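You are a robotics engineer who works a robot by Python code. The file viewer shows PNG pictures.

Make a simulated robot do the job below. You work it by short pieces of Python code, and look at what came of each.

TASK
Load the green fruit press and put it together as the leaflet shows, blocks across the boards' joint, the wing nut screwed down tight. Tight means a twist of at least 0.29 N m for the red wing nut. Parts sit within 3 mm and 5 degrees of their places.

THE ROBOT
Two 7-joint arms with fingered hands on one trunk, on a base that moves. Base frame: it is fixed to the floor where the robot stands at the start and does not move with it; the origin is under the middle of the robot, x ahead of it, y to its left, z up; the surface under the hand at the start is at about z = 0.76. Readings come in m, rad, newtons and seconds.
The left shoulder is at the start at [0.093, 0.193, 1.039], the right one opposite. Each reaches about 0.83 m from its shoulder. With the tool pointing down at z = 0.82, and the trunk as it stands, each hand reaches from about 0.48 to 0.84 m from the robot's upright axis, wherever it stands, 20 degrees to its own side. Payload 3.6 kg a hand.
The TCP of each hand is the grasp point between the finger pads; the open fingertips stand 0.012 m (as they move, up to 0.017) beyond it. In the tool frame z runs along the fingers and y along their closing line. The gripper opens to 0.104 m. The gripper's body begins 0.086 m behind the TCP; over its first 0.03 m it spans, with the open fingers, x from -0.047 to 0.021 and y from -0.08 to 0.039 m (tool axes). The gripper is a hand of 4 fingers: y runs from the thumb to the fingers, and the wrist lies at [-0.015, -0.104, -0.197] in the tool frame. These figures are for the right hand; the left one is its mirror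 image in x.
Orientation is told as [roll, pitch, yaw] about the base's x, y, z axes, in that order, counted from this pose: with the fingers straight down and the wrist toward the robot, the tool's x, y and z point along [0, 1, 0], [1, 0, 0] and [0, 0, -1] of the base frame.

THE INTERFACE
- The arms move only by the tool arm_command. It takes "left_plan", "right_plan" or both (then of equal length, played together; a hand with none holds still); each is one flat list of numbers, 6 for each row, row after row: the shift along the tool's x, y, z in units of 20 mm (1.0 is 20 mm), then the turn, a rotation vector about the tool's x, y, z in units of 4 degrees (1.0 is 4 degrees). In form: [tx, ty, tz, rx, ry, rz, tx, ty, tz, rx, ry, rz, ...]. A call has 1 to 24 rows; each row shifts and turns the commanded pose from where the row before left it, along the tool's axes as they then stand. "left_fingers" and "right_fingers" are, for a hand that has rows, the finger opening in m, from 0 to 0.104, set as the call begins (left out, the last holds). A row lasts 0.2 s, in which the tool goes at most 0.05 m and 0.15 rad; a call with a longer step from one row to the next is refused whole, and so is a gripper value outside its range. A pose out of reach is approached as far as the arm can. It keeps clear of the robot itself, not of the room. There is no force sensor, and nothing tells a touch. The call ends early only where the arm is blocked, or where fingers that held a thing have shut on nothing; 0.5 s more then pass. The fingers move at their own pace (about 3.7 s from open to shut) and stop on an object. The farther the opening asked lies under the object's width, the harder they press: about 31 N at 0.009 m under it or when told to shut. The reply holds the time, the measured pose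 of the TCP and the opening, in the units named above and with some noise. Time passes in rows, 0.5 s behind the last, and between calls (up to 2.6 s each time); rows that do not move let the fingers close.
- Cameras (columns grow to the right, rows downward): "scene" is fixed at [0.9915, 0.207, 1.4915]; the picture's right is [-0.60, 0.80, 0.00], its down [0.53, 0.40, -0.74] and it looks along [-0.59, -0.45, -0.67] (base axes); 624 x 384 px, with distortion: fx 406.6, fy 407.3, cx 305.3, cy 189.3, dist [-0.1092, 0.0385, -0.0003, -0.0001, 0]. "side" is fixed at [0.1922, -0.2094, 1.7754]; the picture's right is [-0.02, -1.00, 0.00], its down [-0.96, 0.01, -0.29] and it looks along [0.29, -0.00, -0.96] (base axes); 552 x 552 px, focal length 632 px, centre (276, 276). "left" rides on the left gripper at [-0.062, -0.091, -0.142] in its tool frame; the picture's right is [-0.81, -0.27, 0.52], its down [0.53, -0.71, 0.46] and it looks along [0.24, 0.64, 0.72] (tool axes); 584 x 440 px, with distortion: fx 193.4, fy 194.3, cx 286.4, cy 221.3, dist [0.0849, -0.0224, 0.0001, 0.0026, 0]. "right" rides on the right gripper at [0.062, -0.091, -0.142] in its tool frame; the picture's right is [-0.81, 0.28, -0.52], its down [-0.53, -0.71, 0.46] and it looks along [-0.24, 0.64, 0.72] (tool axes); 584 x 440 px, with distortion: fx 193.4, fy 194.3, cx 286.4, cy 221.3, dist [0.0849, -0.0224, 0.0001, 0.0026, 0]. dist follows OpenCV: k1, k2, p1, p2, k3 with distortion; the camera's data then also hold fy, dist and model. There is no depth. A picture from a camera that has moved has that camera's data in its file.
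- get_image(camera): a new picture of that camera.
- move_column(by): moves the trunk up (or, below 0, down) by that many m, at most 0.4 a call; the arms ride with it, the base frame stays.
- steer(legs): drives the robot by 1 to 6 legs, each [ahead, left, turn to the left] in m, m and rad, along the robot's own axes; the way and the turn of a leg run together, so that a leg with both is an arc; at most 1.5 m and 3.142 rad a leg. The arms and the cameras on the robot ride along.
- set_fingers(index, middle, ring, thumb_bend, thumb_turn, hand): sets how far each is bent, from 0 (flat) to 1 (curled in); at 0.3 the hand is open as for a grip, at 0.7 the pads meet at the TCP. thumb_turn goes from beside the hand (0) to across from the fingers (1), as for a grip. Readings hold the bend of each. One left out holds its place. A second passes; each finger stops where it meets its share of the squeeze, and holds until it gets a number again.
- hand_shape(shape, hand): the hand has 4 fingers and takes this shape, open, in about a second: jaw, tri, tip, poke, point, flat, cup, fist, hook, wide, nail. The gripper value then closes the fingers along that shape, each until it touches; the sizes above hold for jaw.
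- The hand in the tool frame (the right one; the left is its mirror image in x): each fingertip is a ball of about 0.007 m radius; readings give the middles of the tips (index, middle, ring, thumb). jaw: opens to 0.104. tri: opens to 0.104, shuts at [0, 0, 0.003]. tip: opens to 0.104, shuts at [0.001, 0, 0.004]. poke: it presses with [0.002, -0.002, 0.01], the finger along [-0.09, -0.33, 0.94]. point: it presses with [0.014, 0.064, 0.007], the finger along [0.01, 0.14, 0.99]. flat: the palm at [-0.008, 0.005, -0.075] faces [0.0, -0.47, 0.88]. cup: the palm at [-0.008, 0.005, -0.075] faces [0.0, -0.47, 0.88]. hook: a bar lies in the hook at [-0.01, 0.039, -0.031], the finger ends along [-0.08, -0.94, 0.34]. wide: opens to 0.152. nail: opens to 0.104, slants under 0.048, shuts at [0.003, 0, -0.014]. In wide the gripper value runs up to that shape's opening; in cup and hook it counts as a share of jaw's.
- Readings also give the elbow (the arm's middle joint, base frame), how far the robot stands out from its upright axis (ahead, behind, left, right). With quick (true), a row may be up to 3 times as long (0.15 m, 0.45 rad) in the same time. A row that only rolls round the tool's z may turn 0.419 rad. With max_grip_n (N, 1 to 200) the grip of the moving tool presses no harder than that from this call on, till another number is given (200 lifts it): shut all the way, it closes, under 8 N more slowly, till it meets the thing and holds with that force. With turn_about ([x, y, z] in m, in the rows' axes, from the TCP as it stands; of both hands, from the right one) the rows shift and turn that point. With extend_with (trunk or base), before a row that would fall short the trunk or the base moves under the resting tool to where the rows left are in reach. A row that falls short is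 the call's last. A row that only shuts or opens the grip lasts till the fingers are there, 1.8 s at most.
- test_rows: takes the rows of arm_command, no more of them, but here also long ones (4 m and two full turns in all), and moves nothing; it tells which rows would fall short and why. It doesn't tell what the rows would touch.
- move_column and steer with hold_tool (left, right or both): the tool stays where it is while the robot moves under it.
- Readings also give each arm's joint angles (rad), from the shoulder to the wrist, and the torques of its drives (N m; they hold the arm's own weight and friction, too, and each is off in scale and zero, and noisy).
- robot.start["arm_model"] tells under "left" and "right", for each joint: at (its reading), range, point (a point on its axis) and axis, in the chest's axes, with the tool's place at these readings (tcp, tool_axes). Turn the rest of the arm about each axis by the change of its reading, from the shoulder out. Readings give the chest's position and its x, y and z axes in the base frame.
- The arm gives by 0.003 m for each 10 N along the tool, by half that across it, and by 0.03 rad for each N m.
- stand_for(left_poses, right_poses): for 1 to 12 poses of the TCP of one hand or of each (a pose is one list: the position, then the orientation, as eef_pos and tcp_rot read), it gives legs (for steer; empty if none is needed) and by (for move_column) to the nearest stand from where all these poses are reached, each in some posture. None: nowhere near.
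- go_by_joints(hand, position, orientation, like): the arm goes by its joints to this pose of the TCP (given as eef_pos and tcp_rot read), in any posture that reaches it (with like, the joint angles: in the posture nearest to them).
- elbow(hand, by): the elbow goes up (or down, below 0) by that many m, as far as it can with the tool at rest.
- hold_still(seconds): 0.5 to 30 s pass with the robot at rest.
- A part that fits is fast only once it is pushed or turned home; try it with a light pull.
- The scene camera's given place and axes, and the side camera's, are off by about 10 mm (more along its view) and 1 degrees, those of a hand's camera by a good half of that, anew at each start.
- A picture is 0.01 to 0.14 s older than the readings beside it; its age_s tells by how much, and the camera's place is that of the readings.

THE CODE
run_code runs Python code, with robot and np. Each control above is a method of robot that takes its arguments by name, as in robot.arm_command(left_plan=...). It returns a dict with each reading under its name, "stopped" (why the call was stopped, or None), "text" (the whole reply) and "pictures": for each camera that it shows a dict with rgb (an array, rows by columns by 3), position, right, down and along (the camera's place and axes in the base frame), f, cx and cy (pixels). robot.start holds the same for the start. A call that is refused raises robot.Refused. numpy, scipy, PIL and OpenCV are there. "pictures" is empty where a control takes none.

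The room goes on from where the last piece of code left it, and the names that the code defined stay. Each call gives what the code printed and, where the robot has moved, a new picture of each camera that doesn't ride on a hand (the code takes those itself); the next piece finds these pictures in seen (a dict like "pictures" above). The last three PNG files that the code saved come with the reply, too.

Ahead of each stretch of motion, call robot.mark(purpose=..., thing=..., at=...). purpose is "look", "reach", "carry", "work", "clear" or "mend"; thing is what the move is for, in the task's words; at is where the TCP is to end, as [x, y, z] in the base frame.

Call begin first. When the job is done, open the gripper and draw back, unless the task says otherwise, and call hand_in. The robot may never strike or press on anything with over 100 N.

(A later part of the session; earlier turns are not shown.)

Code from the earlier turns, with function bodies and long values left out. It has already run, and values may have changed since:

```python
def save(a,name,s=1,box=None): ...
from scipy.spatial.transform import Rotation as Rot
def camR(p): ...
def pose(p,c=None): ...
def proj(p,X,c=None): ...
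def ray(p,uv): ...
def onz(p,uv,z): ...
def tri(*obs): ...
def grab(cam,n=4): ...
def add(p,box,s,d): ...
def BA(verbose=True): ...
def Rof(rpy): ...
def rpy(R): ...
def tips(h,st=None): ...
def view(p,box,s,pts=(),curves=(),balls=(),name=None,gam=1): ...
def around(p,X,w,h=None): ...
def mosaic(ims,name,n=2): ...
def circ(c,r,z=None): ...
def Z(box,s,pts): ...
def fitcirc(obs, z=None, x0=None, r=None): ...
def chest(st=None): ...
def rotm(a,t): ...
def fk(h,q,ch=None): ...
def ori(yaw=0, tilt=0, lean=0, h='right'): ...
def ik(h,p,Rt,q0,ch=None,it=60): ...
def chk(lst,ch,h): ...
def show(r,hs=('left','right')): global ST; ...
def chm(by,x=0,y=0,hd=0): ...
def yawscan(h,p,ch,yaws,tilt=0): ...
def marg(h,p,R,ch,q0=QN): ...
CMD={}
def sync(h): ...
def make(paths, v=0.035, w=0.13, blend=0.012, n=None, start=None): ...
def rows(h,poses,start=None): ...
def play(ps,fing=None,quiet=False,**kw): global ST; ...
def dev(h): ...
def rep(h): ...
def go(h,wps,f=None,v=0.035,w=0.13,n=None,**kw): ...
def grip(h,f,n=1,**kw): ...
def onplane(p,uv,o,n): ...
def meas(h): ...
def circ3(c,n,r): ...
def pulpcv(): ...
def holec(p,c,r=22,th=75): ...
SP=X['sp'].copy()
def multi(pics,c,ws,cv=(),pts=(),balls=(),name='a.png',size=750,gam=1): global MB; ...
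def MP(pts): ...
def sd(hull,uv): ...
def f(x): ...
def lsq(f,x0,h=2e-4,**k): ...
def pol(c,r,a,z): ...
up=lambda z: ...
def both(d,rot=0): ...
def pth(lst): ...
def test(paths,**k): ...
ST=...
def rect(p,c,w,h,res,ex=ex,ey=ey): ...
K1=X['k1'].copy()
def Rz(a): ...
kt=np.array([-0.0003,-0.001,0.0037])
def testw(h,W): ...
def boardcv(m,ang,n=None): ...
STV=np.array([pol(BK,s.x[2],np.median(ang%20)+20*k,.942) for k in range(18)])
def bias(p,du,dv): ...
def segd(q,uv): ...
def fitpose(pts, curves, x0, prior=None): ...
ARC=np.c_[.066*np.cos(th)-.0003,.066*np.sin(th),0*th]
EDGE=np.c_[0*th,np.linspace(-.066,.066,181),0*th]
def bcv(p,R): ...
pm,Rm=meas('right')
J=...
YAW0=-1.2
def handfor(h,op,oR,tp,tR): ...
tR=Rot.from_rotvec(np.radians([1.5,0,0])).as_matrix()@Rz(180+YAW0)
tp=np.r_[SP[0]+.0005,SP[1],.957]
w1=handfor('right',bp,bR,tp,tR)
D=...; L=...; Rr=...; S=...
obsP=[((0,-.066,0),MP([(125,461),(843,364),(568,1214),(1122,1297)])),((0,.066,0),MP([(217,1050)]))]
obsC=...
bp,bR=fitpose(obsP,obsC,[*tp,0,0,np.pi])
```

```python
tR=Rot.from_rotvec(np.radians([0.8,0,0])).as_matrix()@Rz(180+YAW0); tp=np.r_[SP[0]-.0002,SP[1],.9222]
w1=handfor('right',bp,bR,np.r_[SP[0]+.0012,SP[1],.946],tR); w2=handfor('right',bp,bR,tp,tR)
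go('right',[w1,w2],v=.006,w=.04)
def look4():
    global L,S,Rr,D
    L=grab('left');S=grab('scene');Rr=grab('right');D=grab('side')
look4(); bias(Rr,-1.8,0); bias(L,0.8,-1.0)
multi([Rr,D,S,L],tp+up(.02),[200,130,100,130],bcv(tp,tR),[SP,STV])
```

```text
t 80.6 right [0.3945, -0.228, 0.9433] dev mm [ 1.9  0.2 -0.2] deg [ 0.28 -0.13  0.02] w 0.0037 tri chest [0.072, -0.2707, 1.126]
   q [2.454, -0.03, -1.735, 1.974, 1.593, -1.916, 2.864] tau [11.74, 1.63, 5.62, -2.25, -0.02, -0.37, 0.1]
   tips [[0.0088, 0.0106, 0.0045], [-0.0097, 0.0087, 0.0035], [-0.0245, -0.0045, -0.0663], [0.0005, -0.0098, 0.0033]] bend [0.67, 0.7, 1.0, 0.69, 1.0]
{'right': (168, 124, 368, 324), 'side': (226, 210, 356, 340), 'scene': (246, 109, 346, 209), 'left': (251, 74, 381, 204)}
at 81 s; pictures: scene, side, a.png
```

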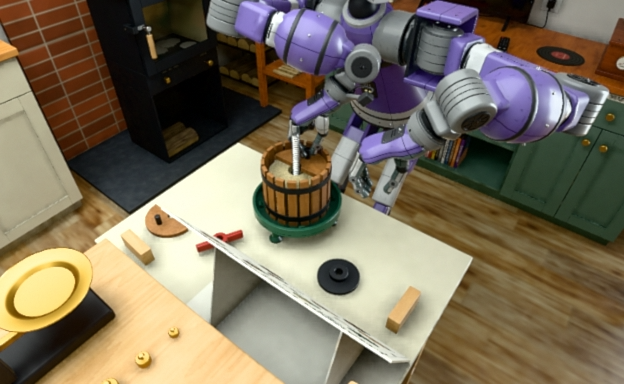

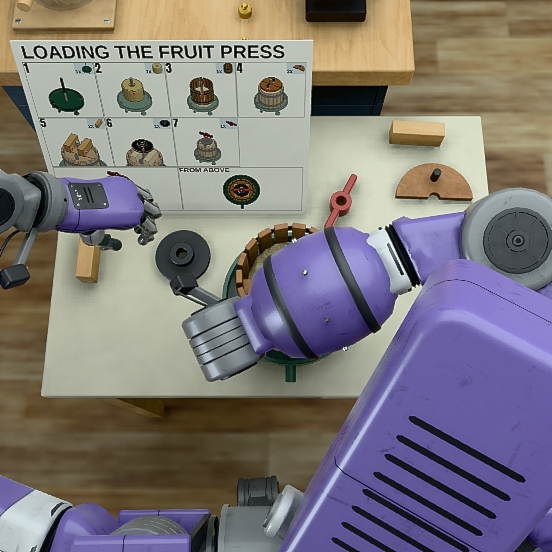

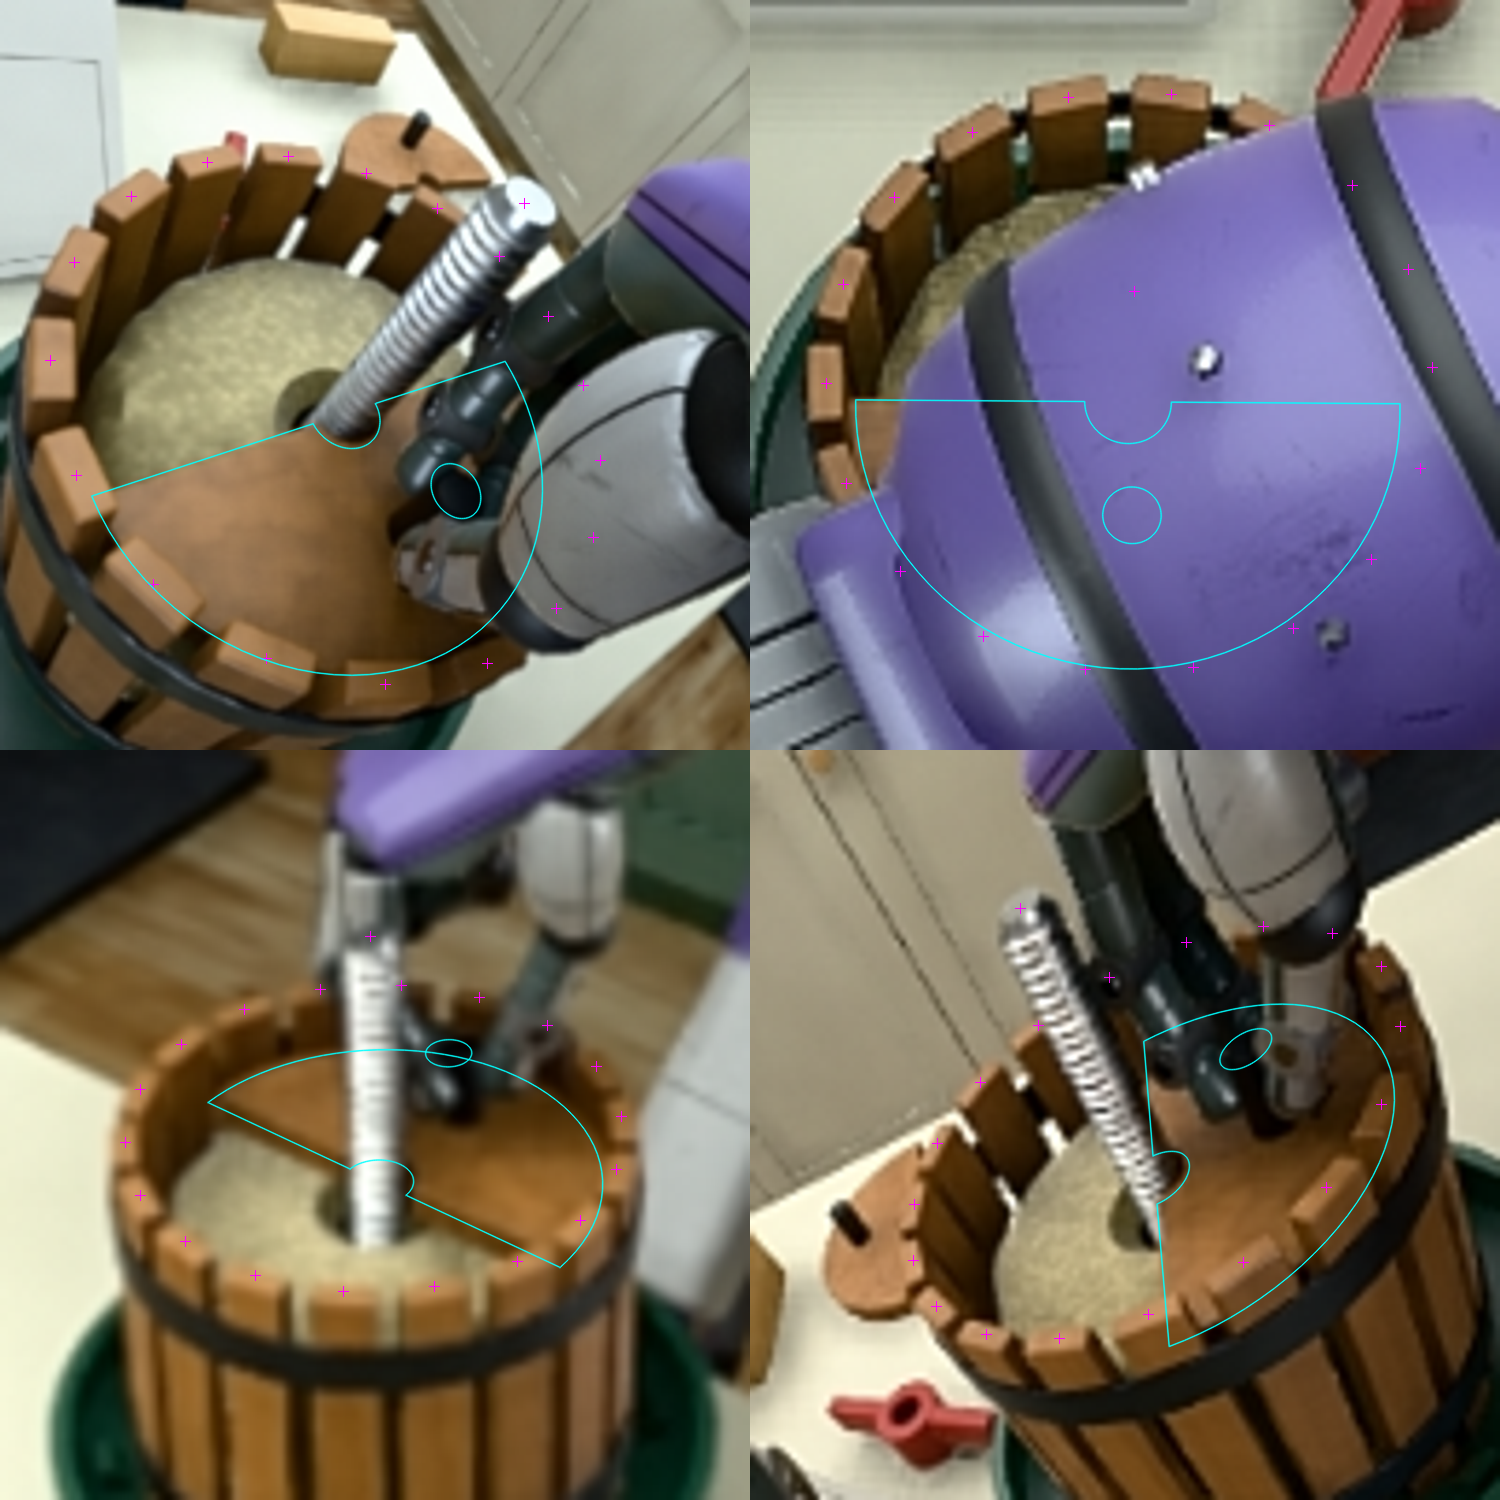

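```python
p,R=CMD['right']
go('right',[(p+[-0.0003,0,-0.0012],R)],n=1,quiet=True)
robot.mark(purpose='clear',thing='half board',at=(p+up(.1)).tolist())
grip('right',0.019)
ch=chest()
print(yawscan('right',(.657,-.484,.789),ch,[40,50,55,60,65,70,75,80],0))
Rk1=ori(68); pk1=np.r_[K1[:2]+[-0.0012,0],0.7868]-Rk1@kt
W=[(p+[-0.003,-0.001,.035],R),(p+[-0.006,-0.004,.095],R),((.44,-.31,1.055),ori(-40)),((.55,-.42,.96),ori(25)),(pk1+up(.06),Rk1),(pk1+up(.024),Rk1)]
if testw('right',W+[(pk1,Rk1)]):
    robot.mark(purpose='reach',thing='second half board',at=pk1.tolist())
    go('right',W,v=[.015,.025,.035,.04,.04,.02],f=0.026)
    look4(); bias(Rr,-1.8,0); bias(L,0.8,-1.0)
    multi([Rr,D,S],K1,[160,100,80],boardcv((.6221,-.4823,.7697),-2.86),balls=tips('right'))
    view(D,(226,210,356,340),8,curves=bcv(np.r_[SP[:2],.9215],Rz(180+YAW0)),name='b.png')
```

```text
t 82.6 right [0.3945, -0.2273, 0.9416] dev mm [ 2.2  0.9 -0.7] deg [ 0.27 -0.21  0.14] w 0.0186 tri chest [0.072, -0.2707, 1.1259]
   q [2.452, -0.028, -1.737, 1.979, 1.593, -1.915, 2.868] tau [12.09, 1.62, 5.94, -2.27, -0.22, -0.63, 0.14]
   tips [[0.0088, 0.0173, 0.0046], [-0.0085, 0.017, 0.0035], [-0.0251, -0.0072, -0.0568], [0.0, -0.0182, 0.0031]] bend [0.62, 0.63, 0.96, 0.63, 1.0]
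40:1.11 50:1.05 55:1.00 60:0.94 65:0.86 70:0.77 75:0.66 80:0.52
every row is in reach
t 88.6 right [0.6578, -0.4817, 0.8135] dev mm [ 1.9  1.1 -1. ] deg [-0.06  0.15 -0.1 ] w 0.0235 tri chest [0.0713, -0.2711, 1.1261]
   q [1.913, 0.639, -1.517, 0.888, 2.07, -1.068, -1.133] tau [17.02, 0.75, 5.51, -0.02, 0.52, 0.34, 0.21]
   tips [[0.0088, 0.0197, 0.0038], [-0.0095, 0.0204, 0.0042], [-0.0251, -0.0068, -0.055], [0.0009, -0.0215, 0.0025]] bend [0.59, 0.6, 0.95, 0.61, 1.0]
{'right': (196, 190, 356, 350), 'side': (387, 121, 487, 221), 'scene': (117, 176, 197, 256)}
at 89 s; pictures: scene, side, a.png, b.png
```

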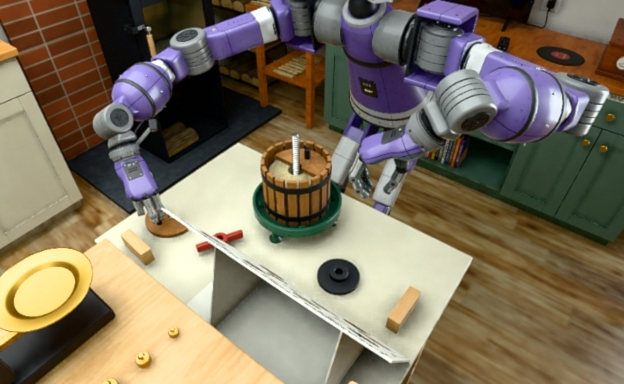

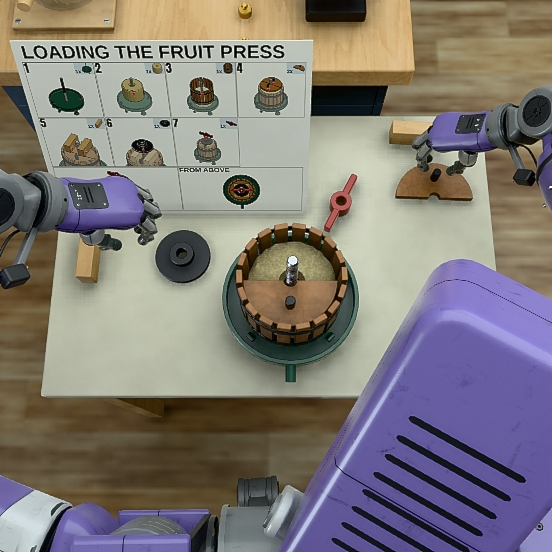

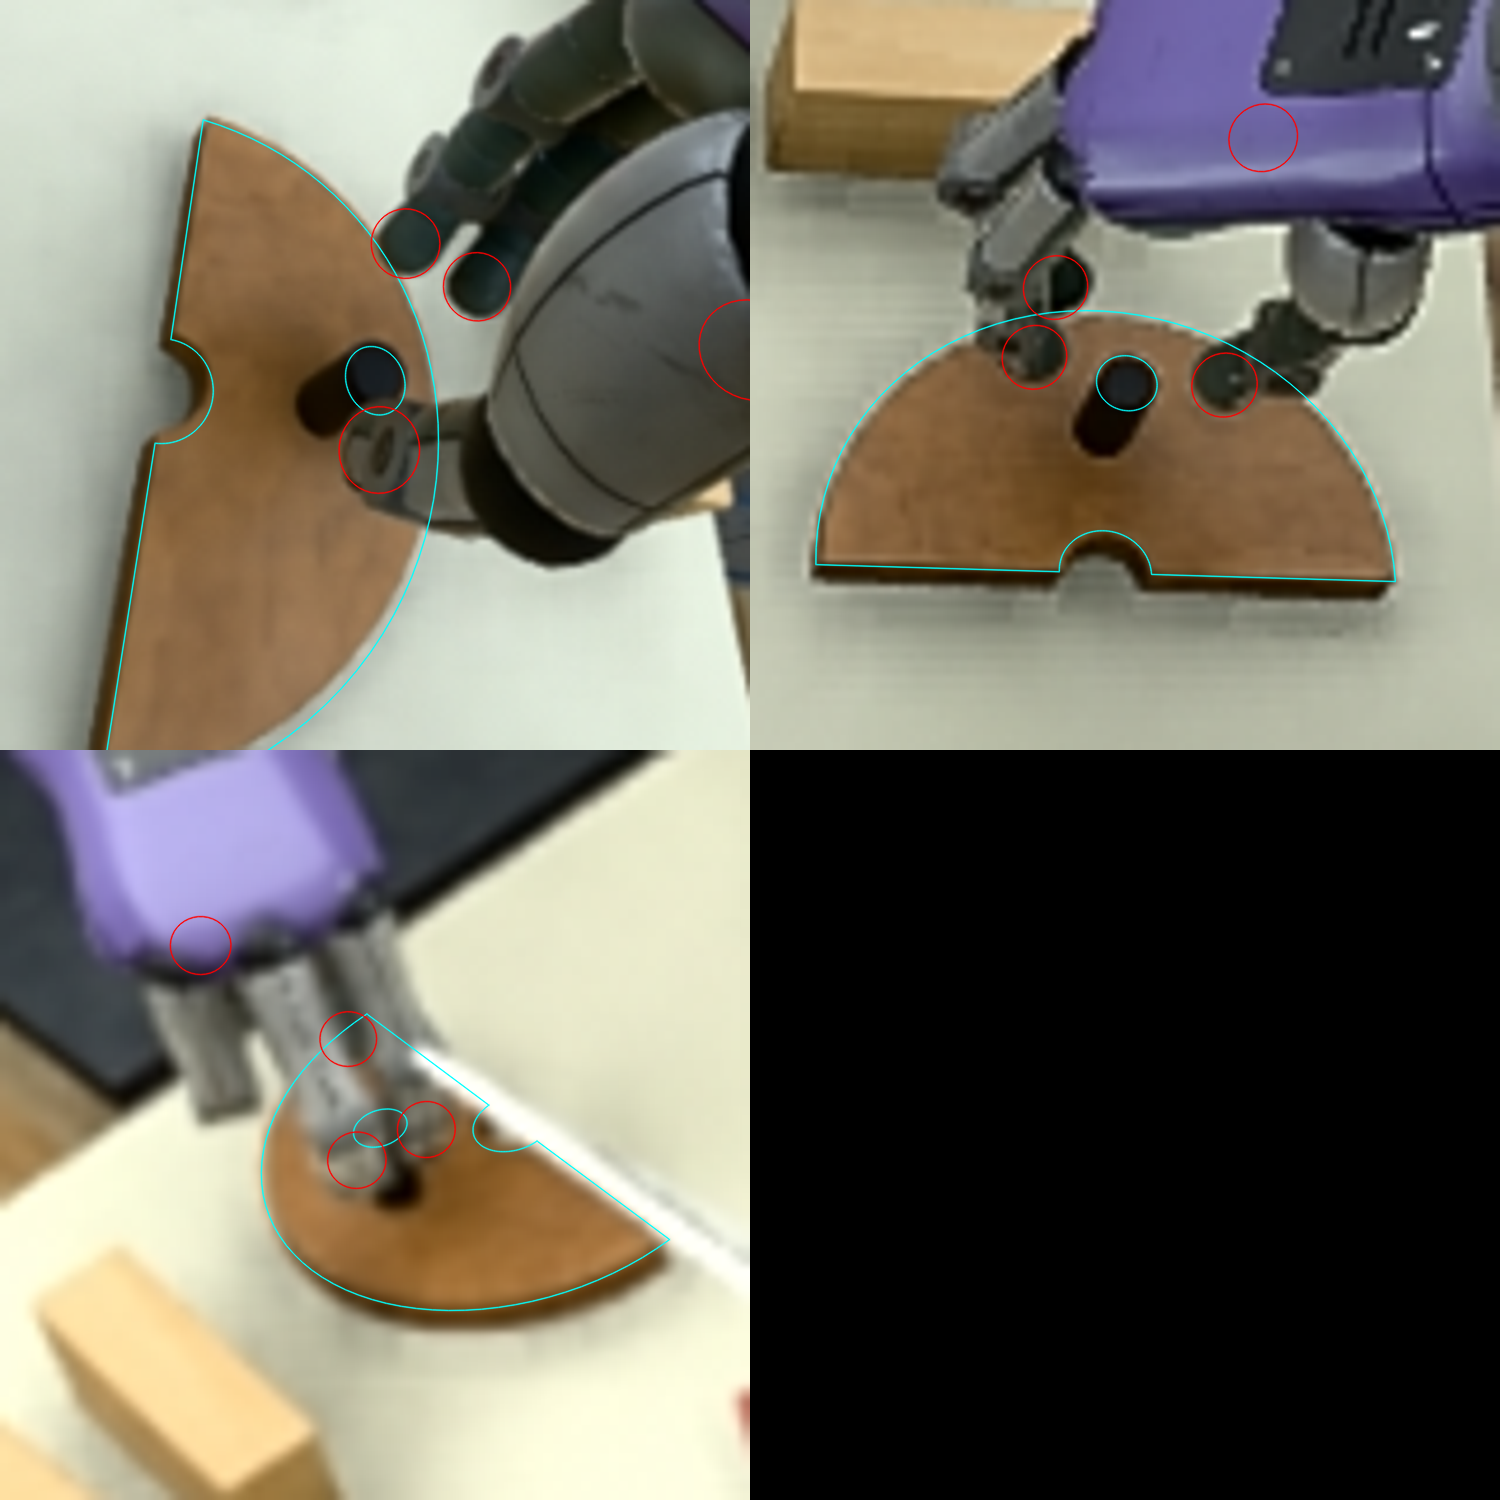

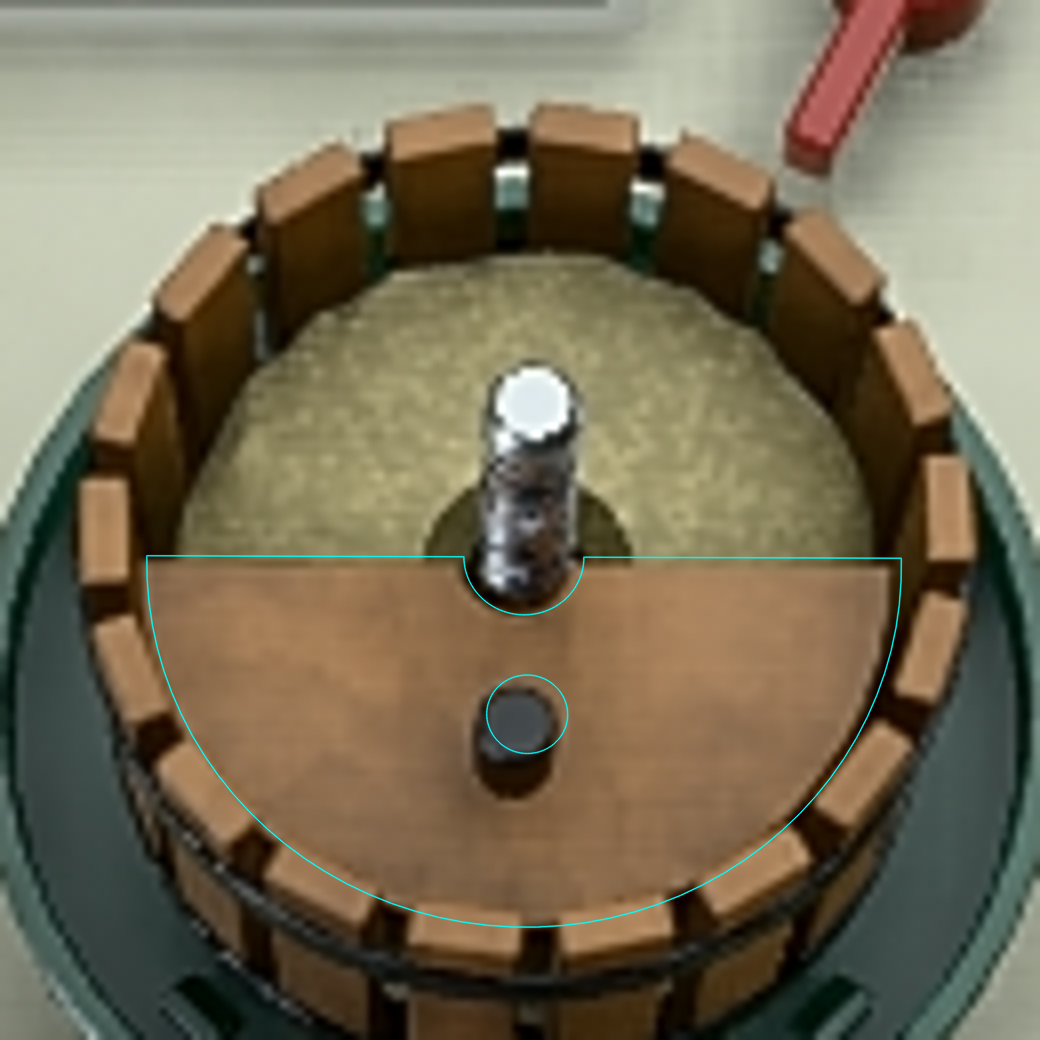

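```python
CMD['right']=(CMD['right'][0]+[.0017,.0008,-.0008],CMD['right'][1])
kt=np.array([0,0.001,0.0037]); pk1=np.r_[K1[:2],0.7865]-Rk1@kt
go('right',[(pk1+up(.014),Rk1),(pk1,Rk1)],v=0.012,quiet=True)
grip('right',0.0,max_grip_n=12)
Rgr=grab('right')
b1p=np.array([.6221,-.4823,.7697]); b1R=Rz(-2.86)
tR=Rz(YAW0); tp=np.r_[SP[0]+.012,SP[1],.964]
hp,hR=handfor('right',b1p,b1R,tp,tR)
W=[(pk1+up(.04),Rk1),((.57,-.39,.955),hR),(hp+[.014,-.07,.012],hR),(hp+[.012,-.006,.006],hR),(hp,hR)]
if 0.002<ST['right_width']<0.012 and testw('right',W):
    robot.mark(purpose='carry',thing='second half board',at=(hp+[-.011,0,-.043]).tolist())
    go('right',W,v=[.02,.035,.03,.022,.01])
    look4(); bias(Rr,-1.8,0); bias(L,0.8,-1.0)
    multi([Rr,D,S,L],tp,[200,130,100,130],bcv(tp,tR),[SP,STV])
```

```text
t 91.4 right [0.6565, -0.4842, 0.791] dev mm [-0.1  0.6  0.8] deg [ 0.06  0.16 -0.16] w 0.002 tri chest [0.0714, -0.2711, 1.1256]
   q [1.885, 0.625, -1.545, 0.852, 2.107, -1.035, -1.183] tau [17.18, 0.27, 4.88, -0.09, 0.64, 0.12, 0.17]
   tips [[0.0099, 0.0076, 0.0048], [-0.0085, 0.0091, 0.0035], [-0.0249, -0.0072, -0.0602], [-0.0008, -0.0115, 0.0031]] bend [0.67, 0.69, 0.98, 0.68, 1.0]
at 91 s; pictures: scene, side
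```

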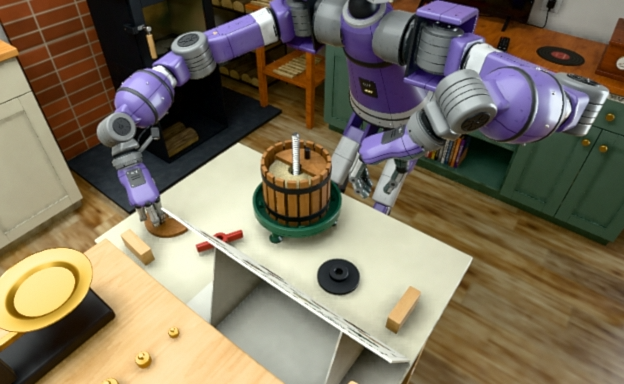

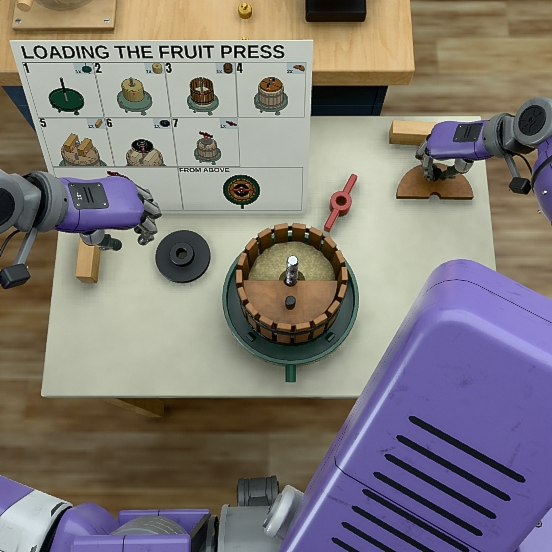

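```python
look4(); bias(Rr,-1.8,0)
multi([Rr,D],K1,[160,100],boardcv((.6221,-.4823,.7697),-2.86),balls=tips('right'),gam=.8)
```

```text
{'right': (210, 179, 370, 339), 'side': (387, 121, 487, 221)}
at 91 s; pictures: a.png
```

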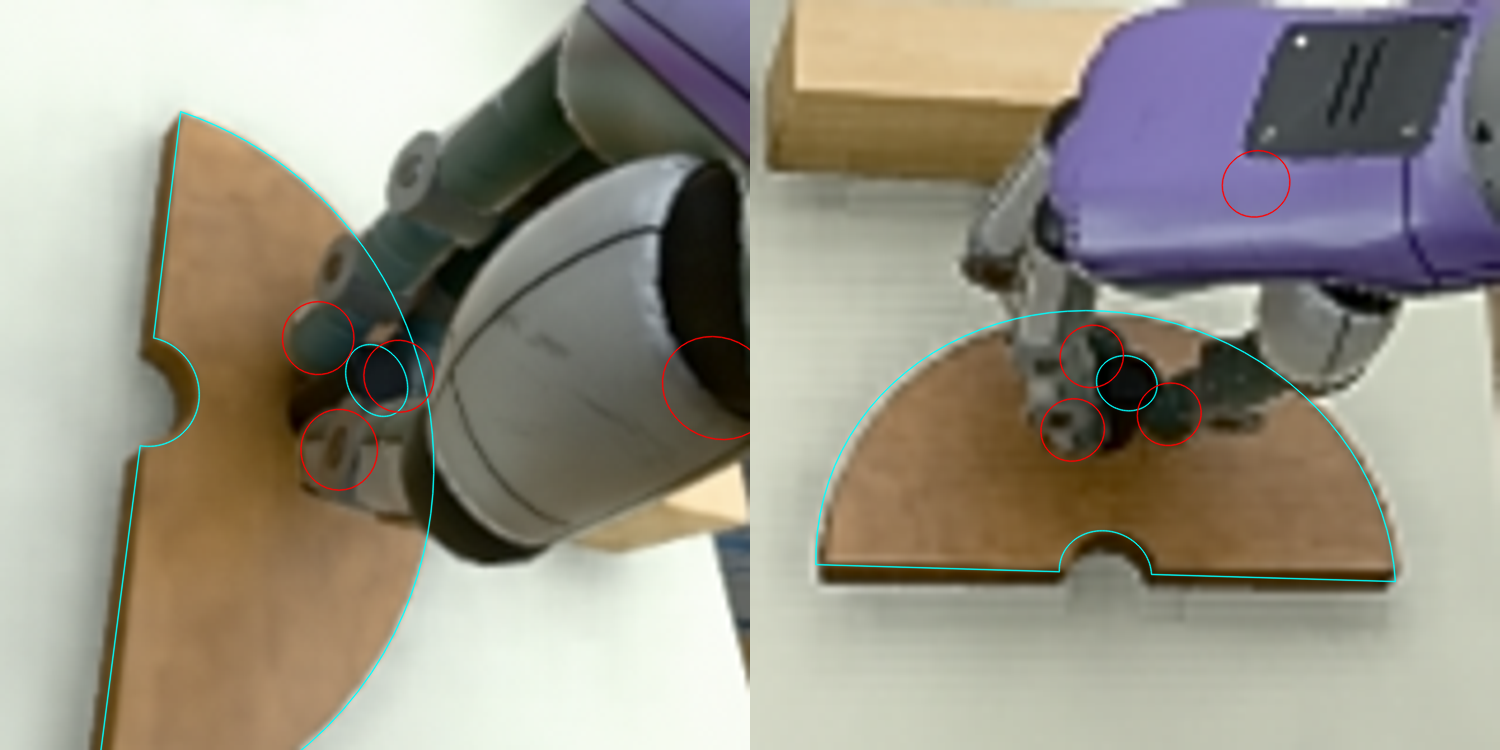

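```python
hp,hR=handfor('right',b1p+[0,-.001,0],Rz(-2.0),tp,tR)
W=[(pk1+up(.04),Rk1),((.575,-.395,.98),hR),(hp+[.014,-.07,.014],hR),(hp+[.010,-.006,.006],hR),(hp,hR)]
if testw('right',W):
    robot.mark(purpose='carry',thing='second half board',at=(hp+[-.011,0,-.043]).tolist())
    go('right',W,v=[.02,.035,.03,.022,.01])
    look4(); bias(Rr,-1.8,0); bias(L,0.8,-1.0)
    multi([Rr,D,S,L],tp,[200,130,100,130],bcv(tp,tR),[SP,STV])
```

```text
every row is in reach
t 95.5 right [0.4826, -0.2294, 0.9848] dev mm [-0.   1.9  0.3] deg [ 0.07  0.03 -0.05] w 0.002 tri chest [0.0713, -0.271, 1.1264]
   q [2.393, 0.56, -1.681, 1.897, 1.705, -0.89, 0.152] tau [13.55, -0.04, 7.74, -2.51, 0.15, 0.78, 0.11]
   tips [[0.0109, 0.007, 0.005], [-0.009, 0.0093, 0.0039], [-0.0253, -0.0044, -0.065], [0.0003, -0.0104, 0.0027]] bend [0.67, 0.69, 1.0, 0.68, 1.0]
{'right': (142, 163, 342, 363), 'side': (226, 197, 356, 327), 'scene': (242, 104, 342, 204), 'left': (239, 66, 369, 196)}
at 96 s; pictures: scene, side, a.png
```

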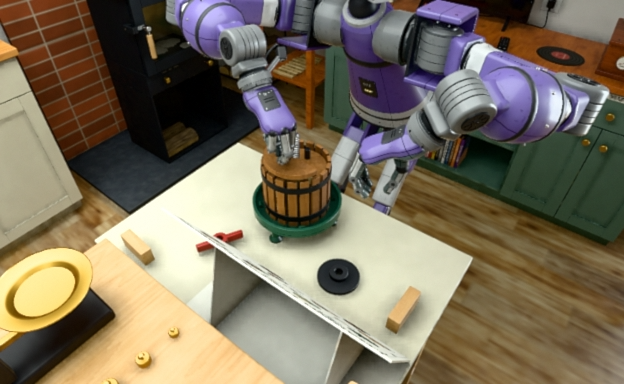

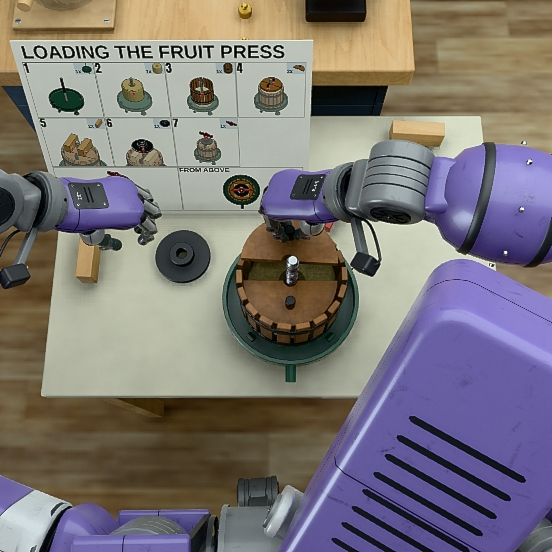

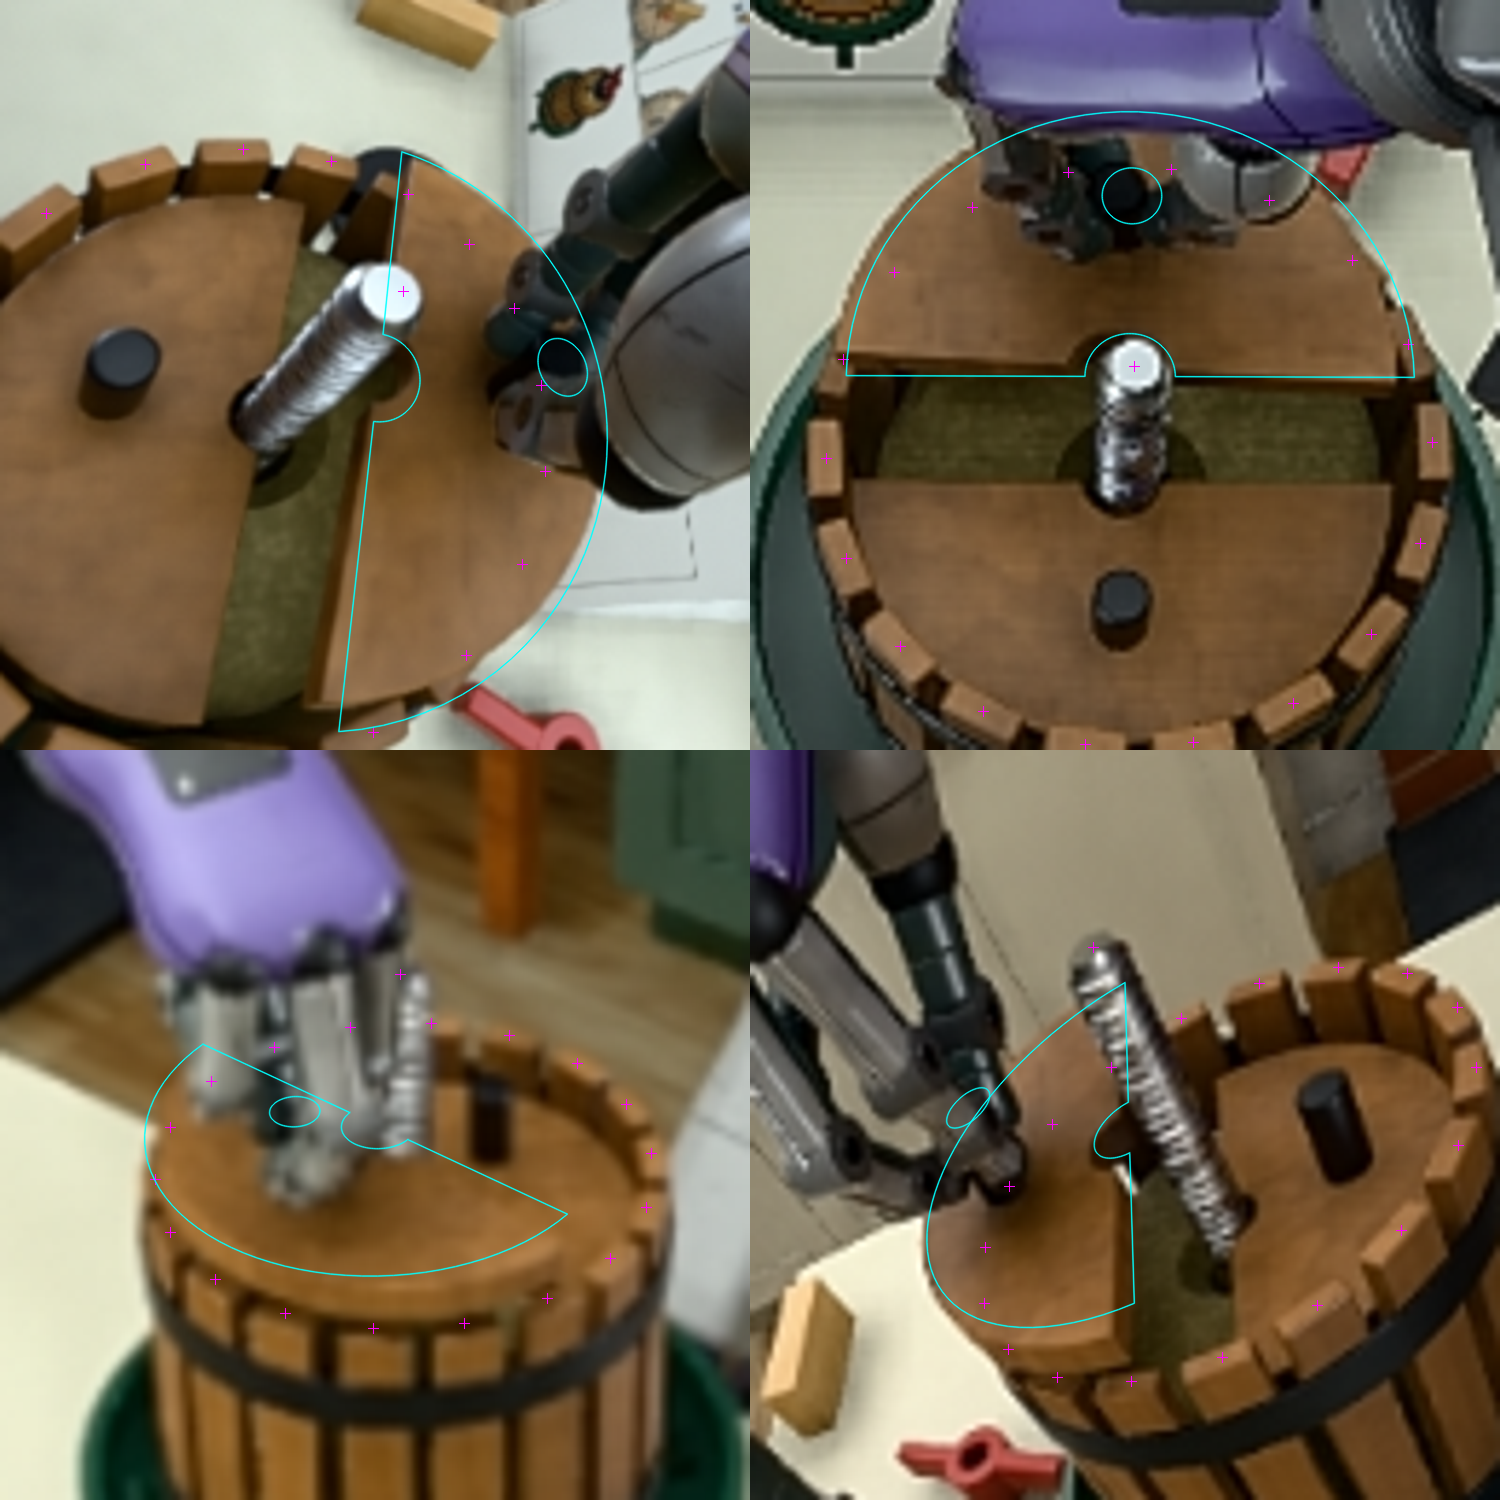

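```python
obsP=[((0,.066,0),MP([(412,153),(837,351),(562,1246),(1113,1334)])),((0,-.066,0),MP([(321,706),(1398,375),(1127,982)]))]
obsC=[(EDGE,MP([(345,560),(402,230),(1060,362),(1190,367),(1117,1180)])),(ARC,MP([(480,190),(595,500),(550,595),(480,657),(400,694),(865,255),(950,160),(1345,225),(1383,290),(155,1130),(190,1220),(280,1275),(380,1290),(480,1277),(1060,1025),(922,1260),(950,1325),(1030,1349)]))]
o1P=[((0,-.066,0),MP([(304,205)])),((0,.066,0),MP([(202,725),(1391,486),(1218,1080)])),((.035,0,.026),MP([(125,357),(1122,596),(1324,1083)]))]
o1C=[(EDGE,MP([(240,520),(290,280),(860,481),(1050,482),(1250,484),(1234,1320)]))]
bias(Rr,-4.8,0.3)
print('first board'); n1p,n1R=fitpose(o1P,o1C,[SP[0],SP[1],.9215,0,0,np.pi])
bp,bR=fitpose(obsP,obsC,[*tp,0,0,0])
tR=Rz(YAW0); tp=np.r_[SP[0]+.0008,SP[1],.958]
go('right',[handfor('right',bp,bR,tp,tR)],v=.006,w=.04)
look4(); bias(Rr,-4.8,0.3); bias(L,0.8,-1.0)
multi([Rr,D,S,L],tp,[200,130,100,130],bcv(tp,tR),[SP,STV])
```

```text
first board
rel mm [-1.6  1.5] z 0.9238 tilt,yaw deg [  0.7  -0.8 178.4] rms 0.46 sd [0.2 0.2 0.5] [0.4 0.5 0.2]
rel mm [14.7  4. ] z 0.9636 tilt,yaw deg [-2.  -0.2 -5.3] rms 0.57 sd [0.2 0.1 0.3] [0.3 0.6 0.2]
t 96.6 right [0.4692, -0.2323, 0.9785] dev mm [ 0.   1.5 -0.1] deg [-0.11 -0.04 -0.13] w 0.0021 tri chest [0.0713, -0.271, 1.1264]
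   q [2.353, 0.599, -1.66, 1.936, 1.733, -0.867, 0.07] tau [13.74, -0.52, 7.79, -2.29, 0.18, 0.7, 0.16]
   tips [[0.0109, 0.007, 0.005], [-0.009, 0.0093, 0.0039], [-0.0253, -0.0044, -0.065], [0.0003, -0.0104, 0.0027]] bend [0.68, 0.69, 1.0, 0.68, 1.0]
{'right': (140, 160, 340, 360), 'side': (226, 206, 356, 336), 'scene': (245, 103, 345, 203), 'left': (247, 65, 377, 195)}
at 97 s; pictures: scene, side, a.png
```

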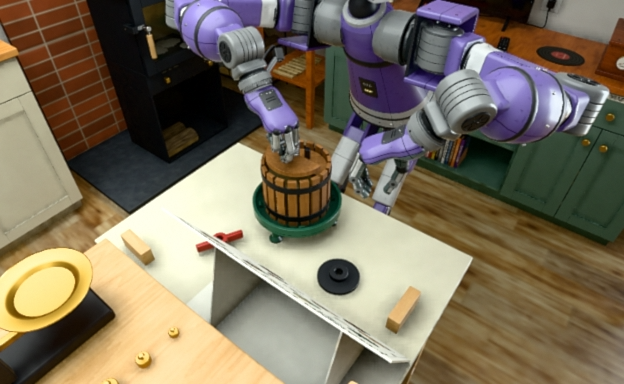

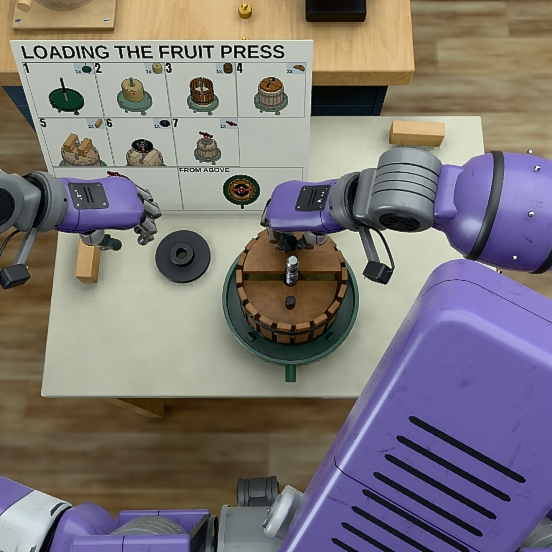

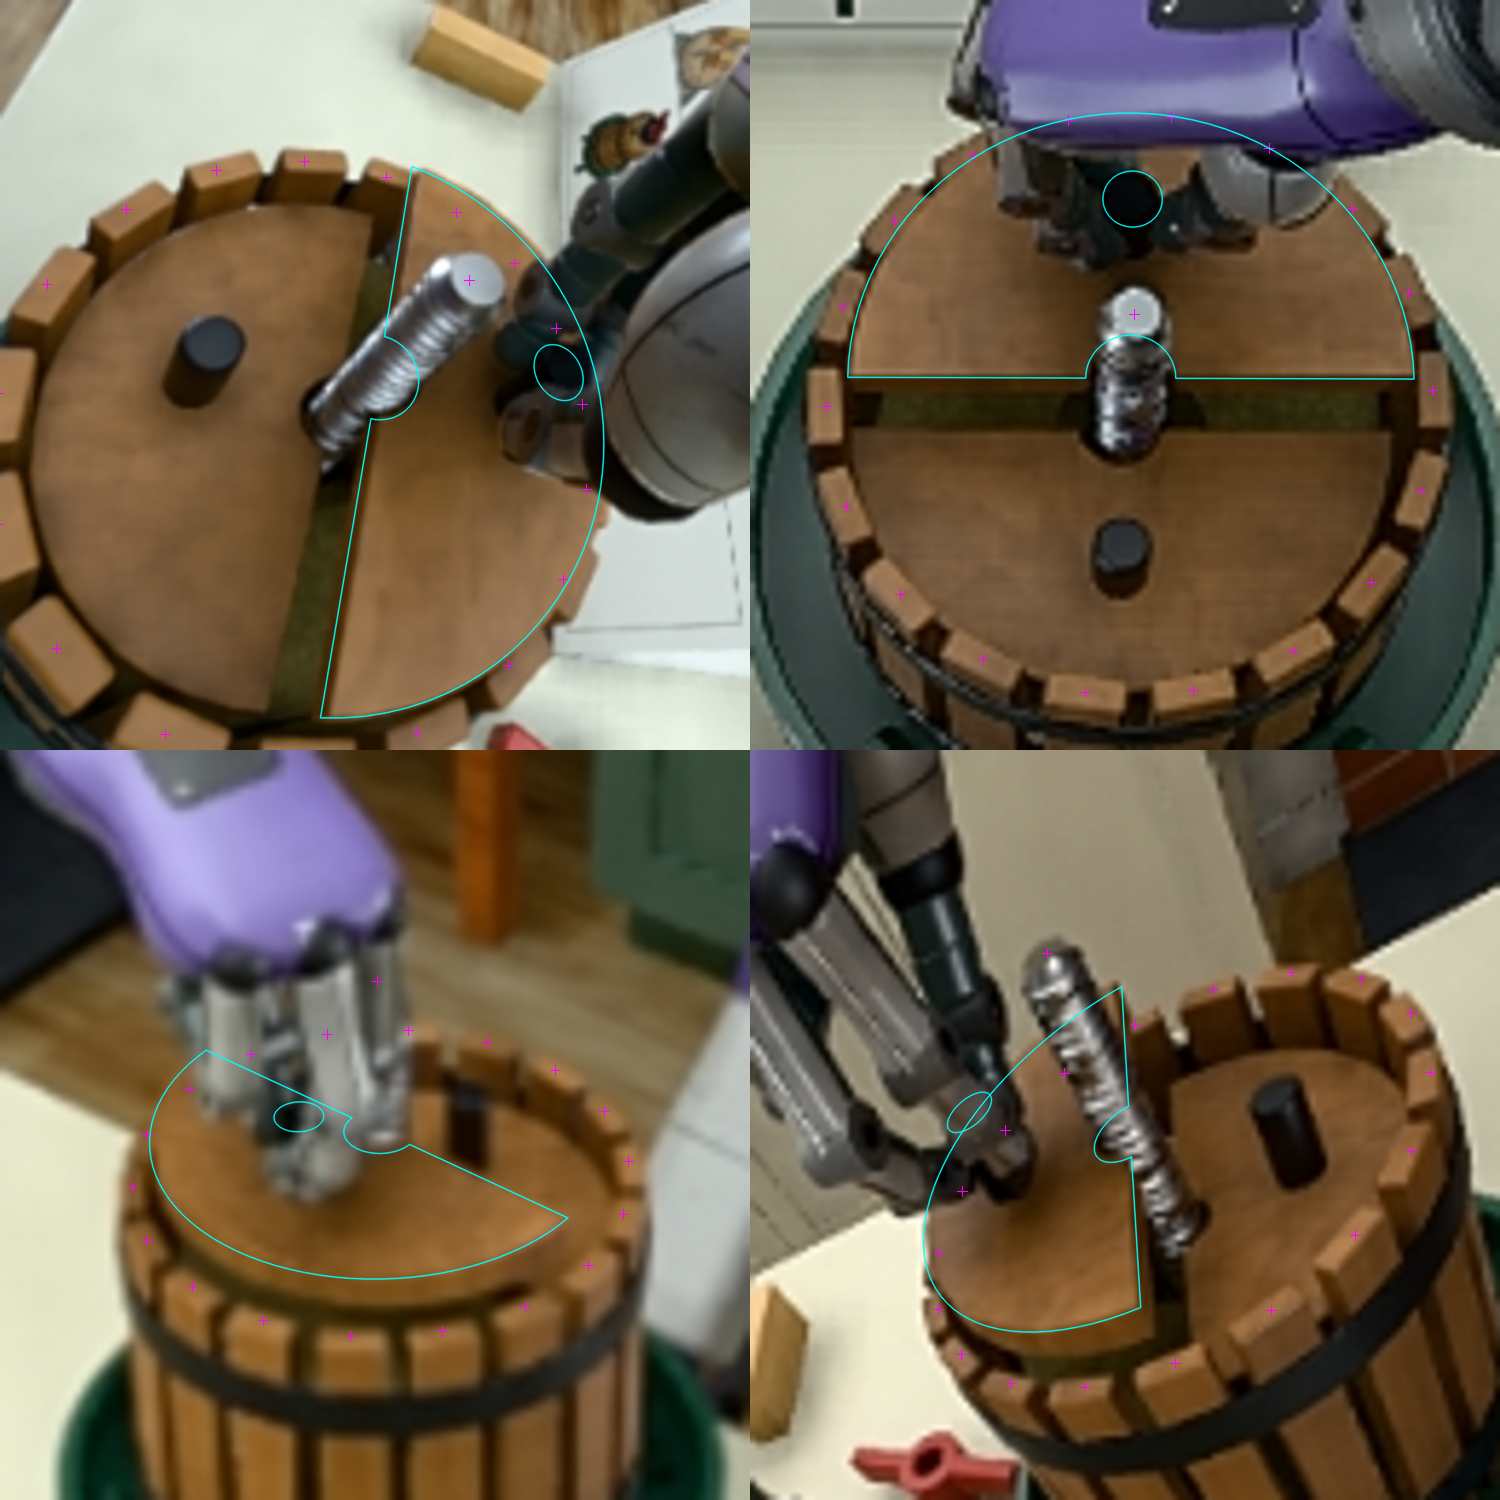

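```python
p,R=CMD['right']
go('right',[(p+[-0.0006,0,-0.008],R),(p+[-0.0006,0,-0.0365],R)],v=.008)
look4(); bias(Rr,-3.5,0.3); bias(L,0.8,-1.0); tp=np.r_[SP[0]+.0006,SP[1],.922]
multi([Rr,D,S,L],tp+up(.02),[200,130,100,130],bcv(tp,tR),[SP,STV])
```

```text
t 98.2 right [0.4689, -0.2307, 0.9438] dev mm [0.3 3.1 1.7] deg [ 0.02 -0.01 -0.25] w 0.0022 tri chest [0.0712, -0.2711, 1.1264]
   q [2.288, 0.6, -1.696, 1.953, 1.644, -0.815, 0.091] tau [12.7, -0.46, 7.01, -1.11, 0.02, 0.65, 0.14]
   tips [[0.0109, 0.007, 0.005], [-0.0091, 0.0087, 0.0029], [-0.0253, -0.0044, -0.065], [-0.0005, -0.0111, 0.003]] bend [0.68, 0.69, 1.0, 0.68, 1.0]
{'right': (152, 151, 352, 351), 'side': (226, 209, 356, 339), 'scene': (245, 109, 345, 209), 'left': (251, 74, 381, 204)}
at 98 s; pictures: scene, side, a.png
```

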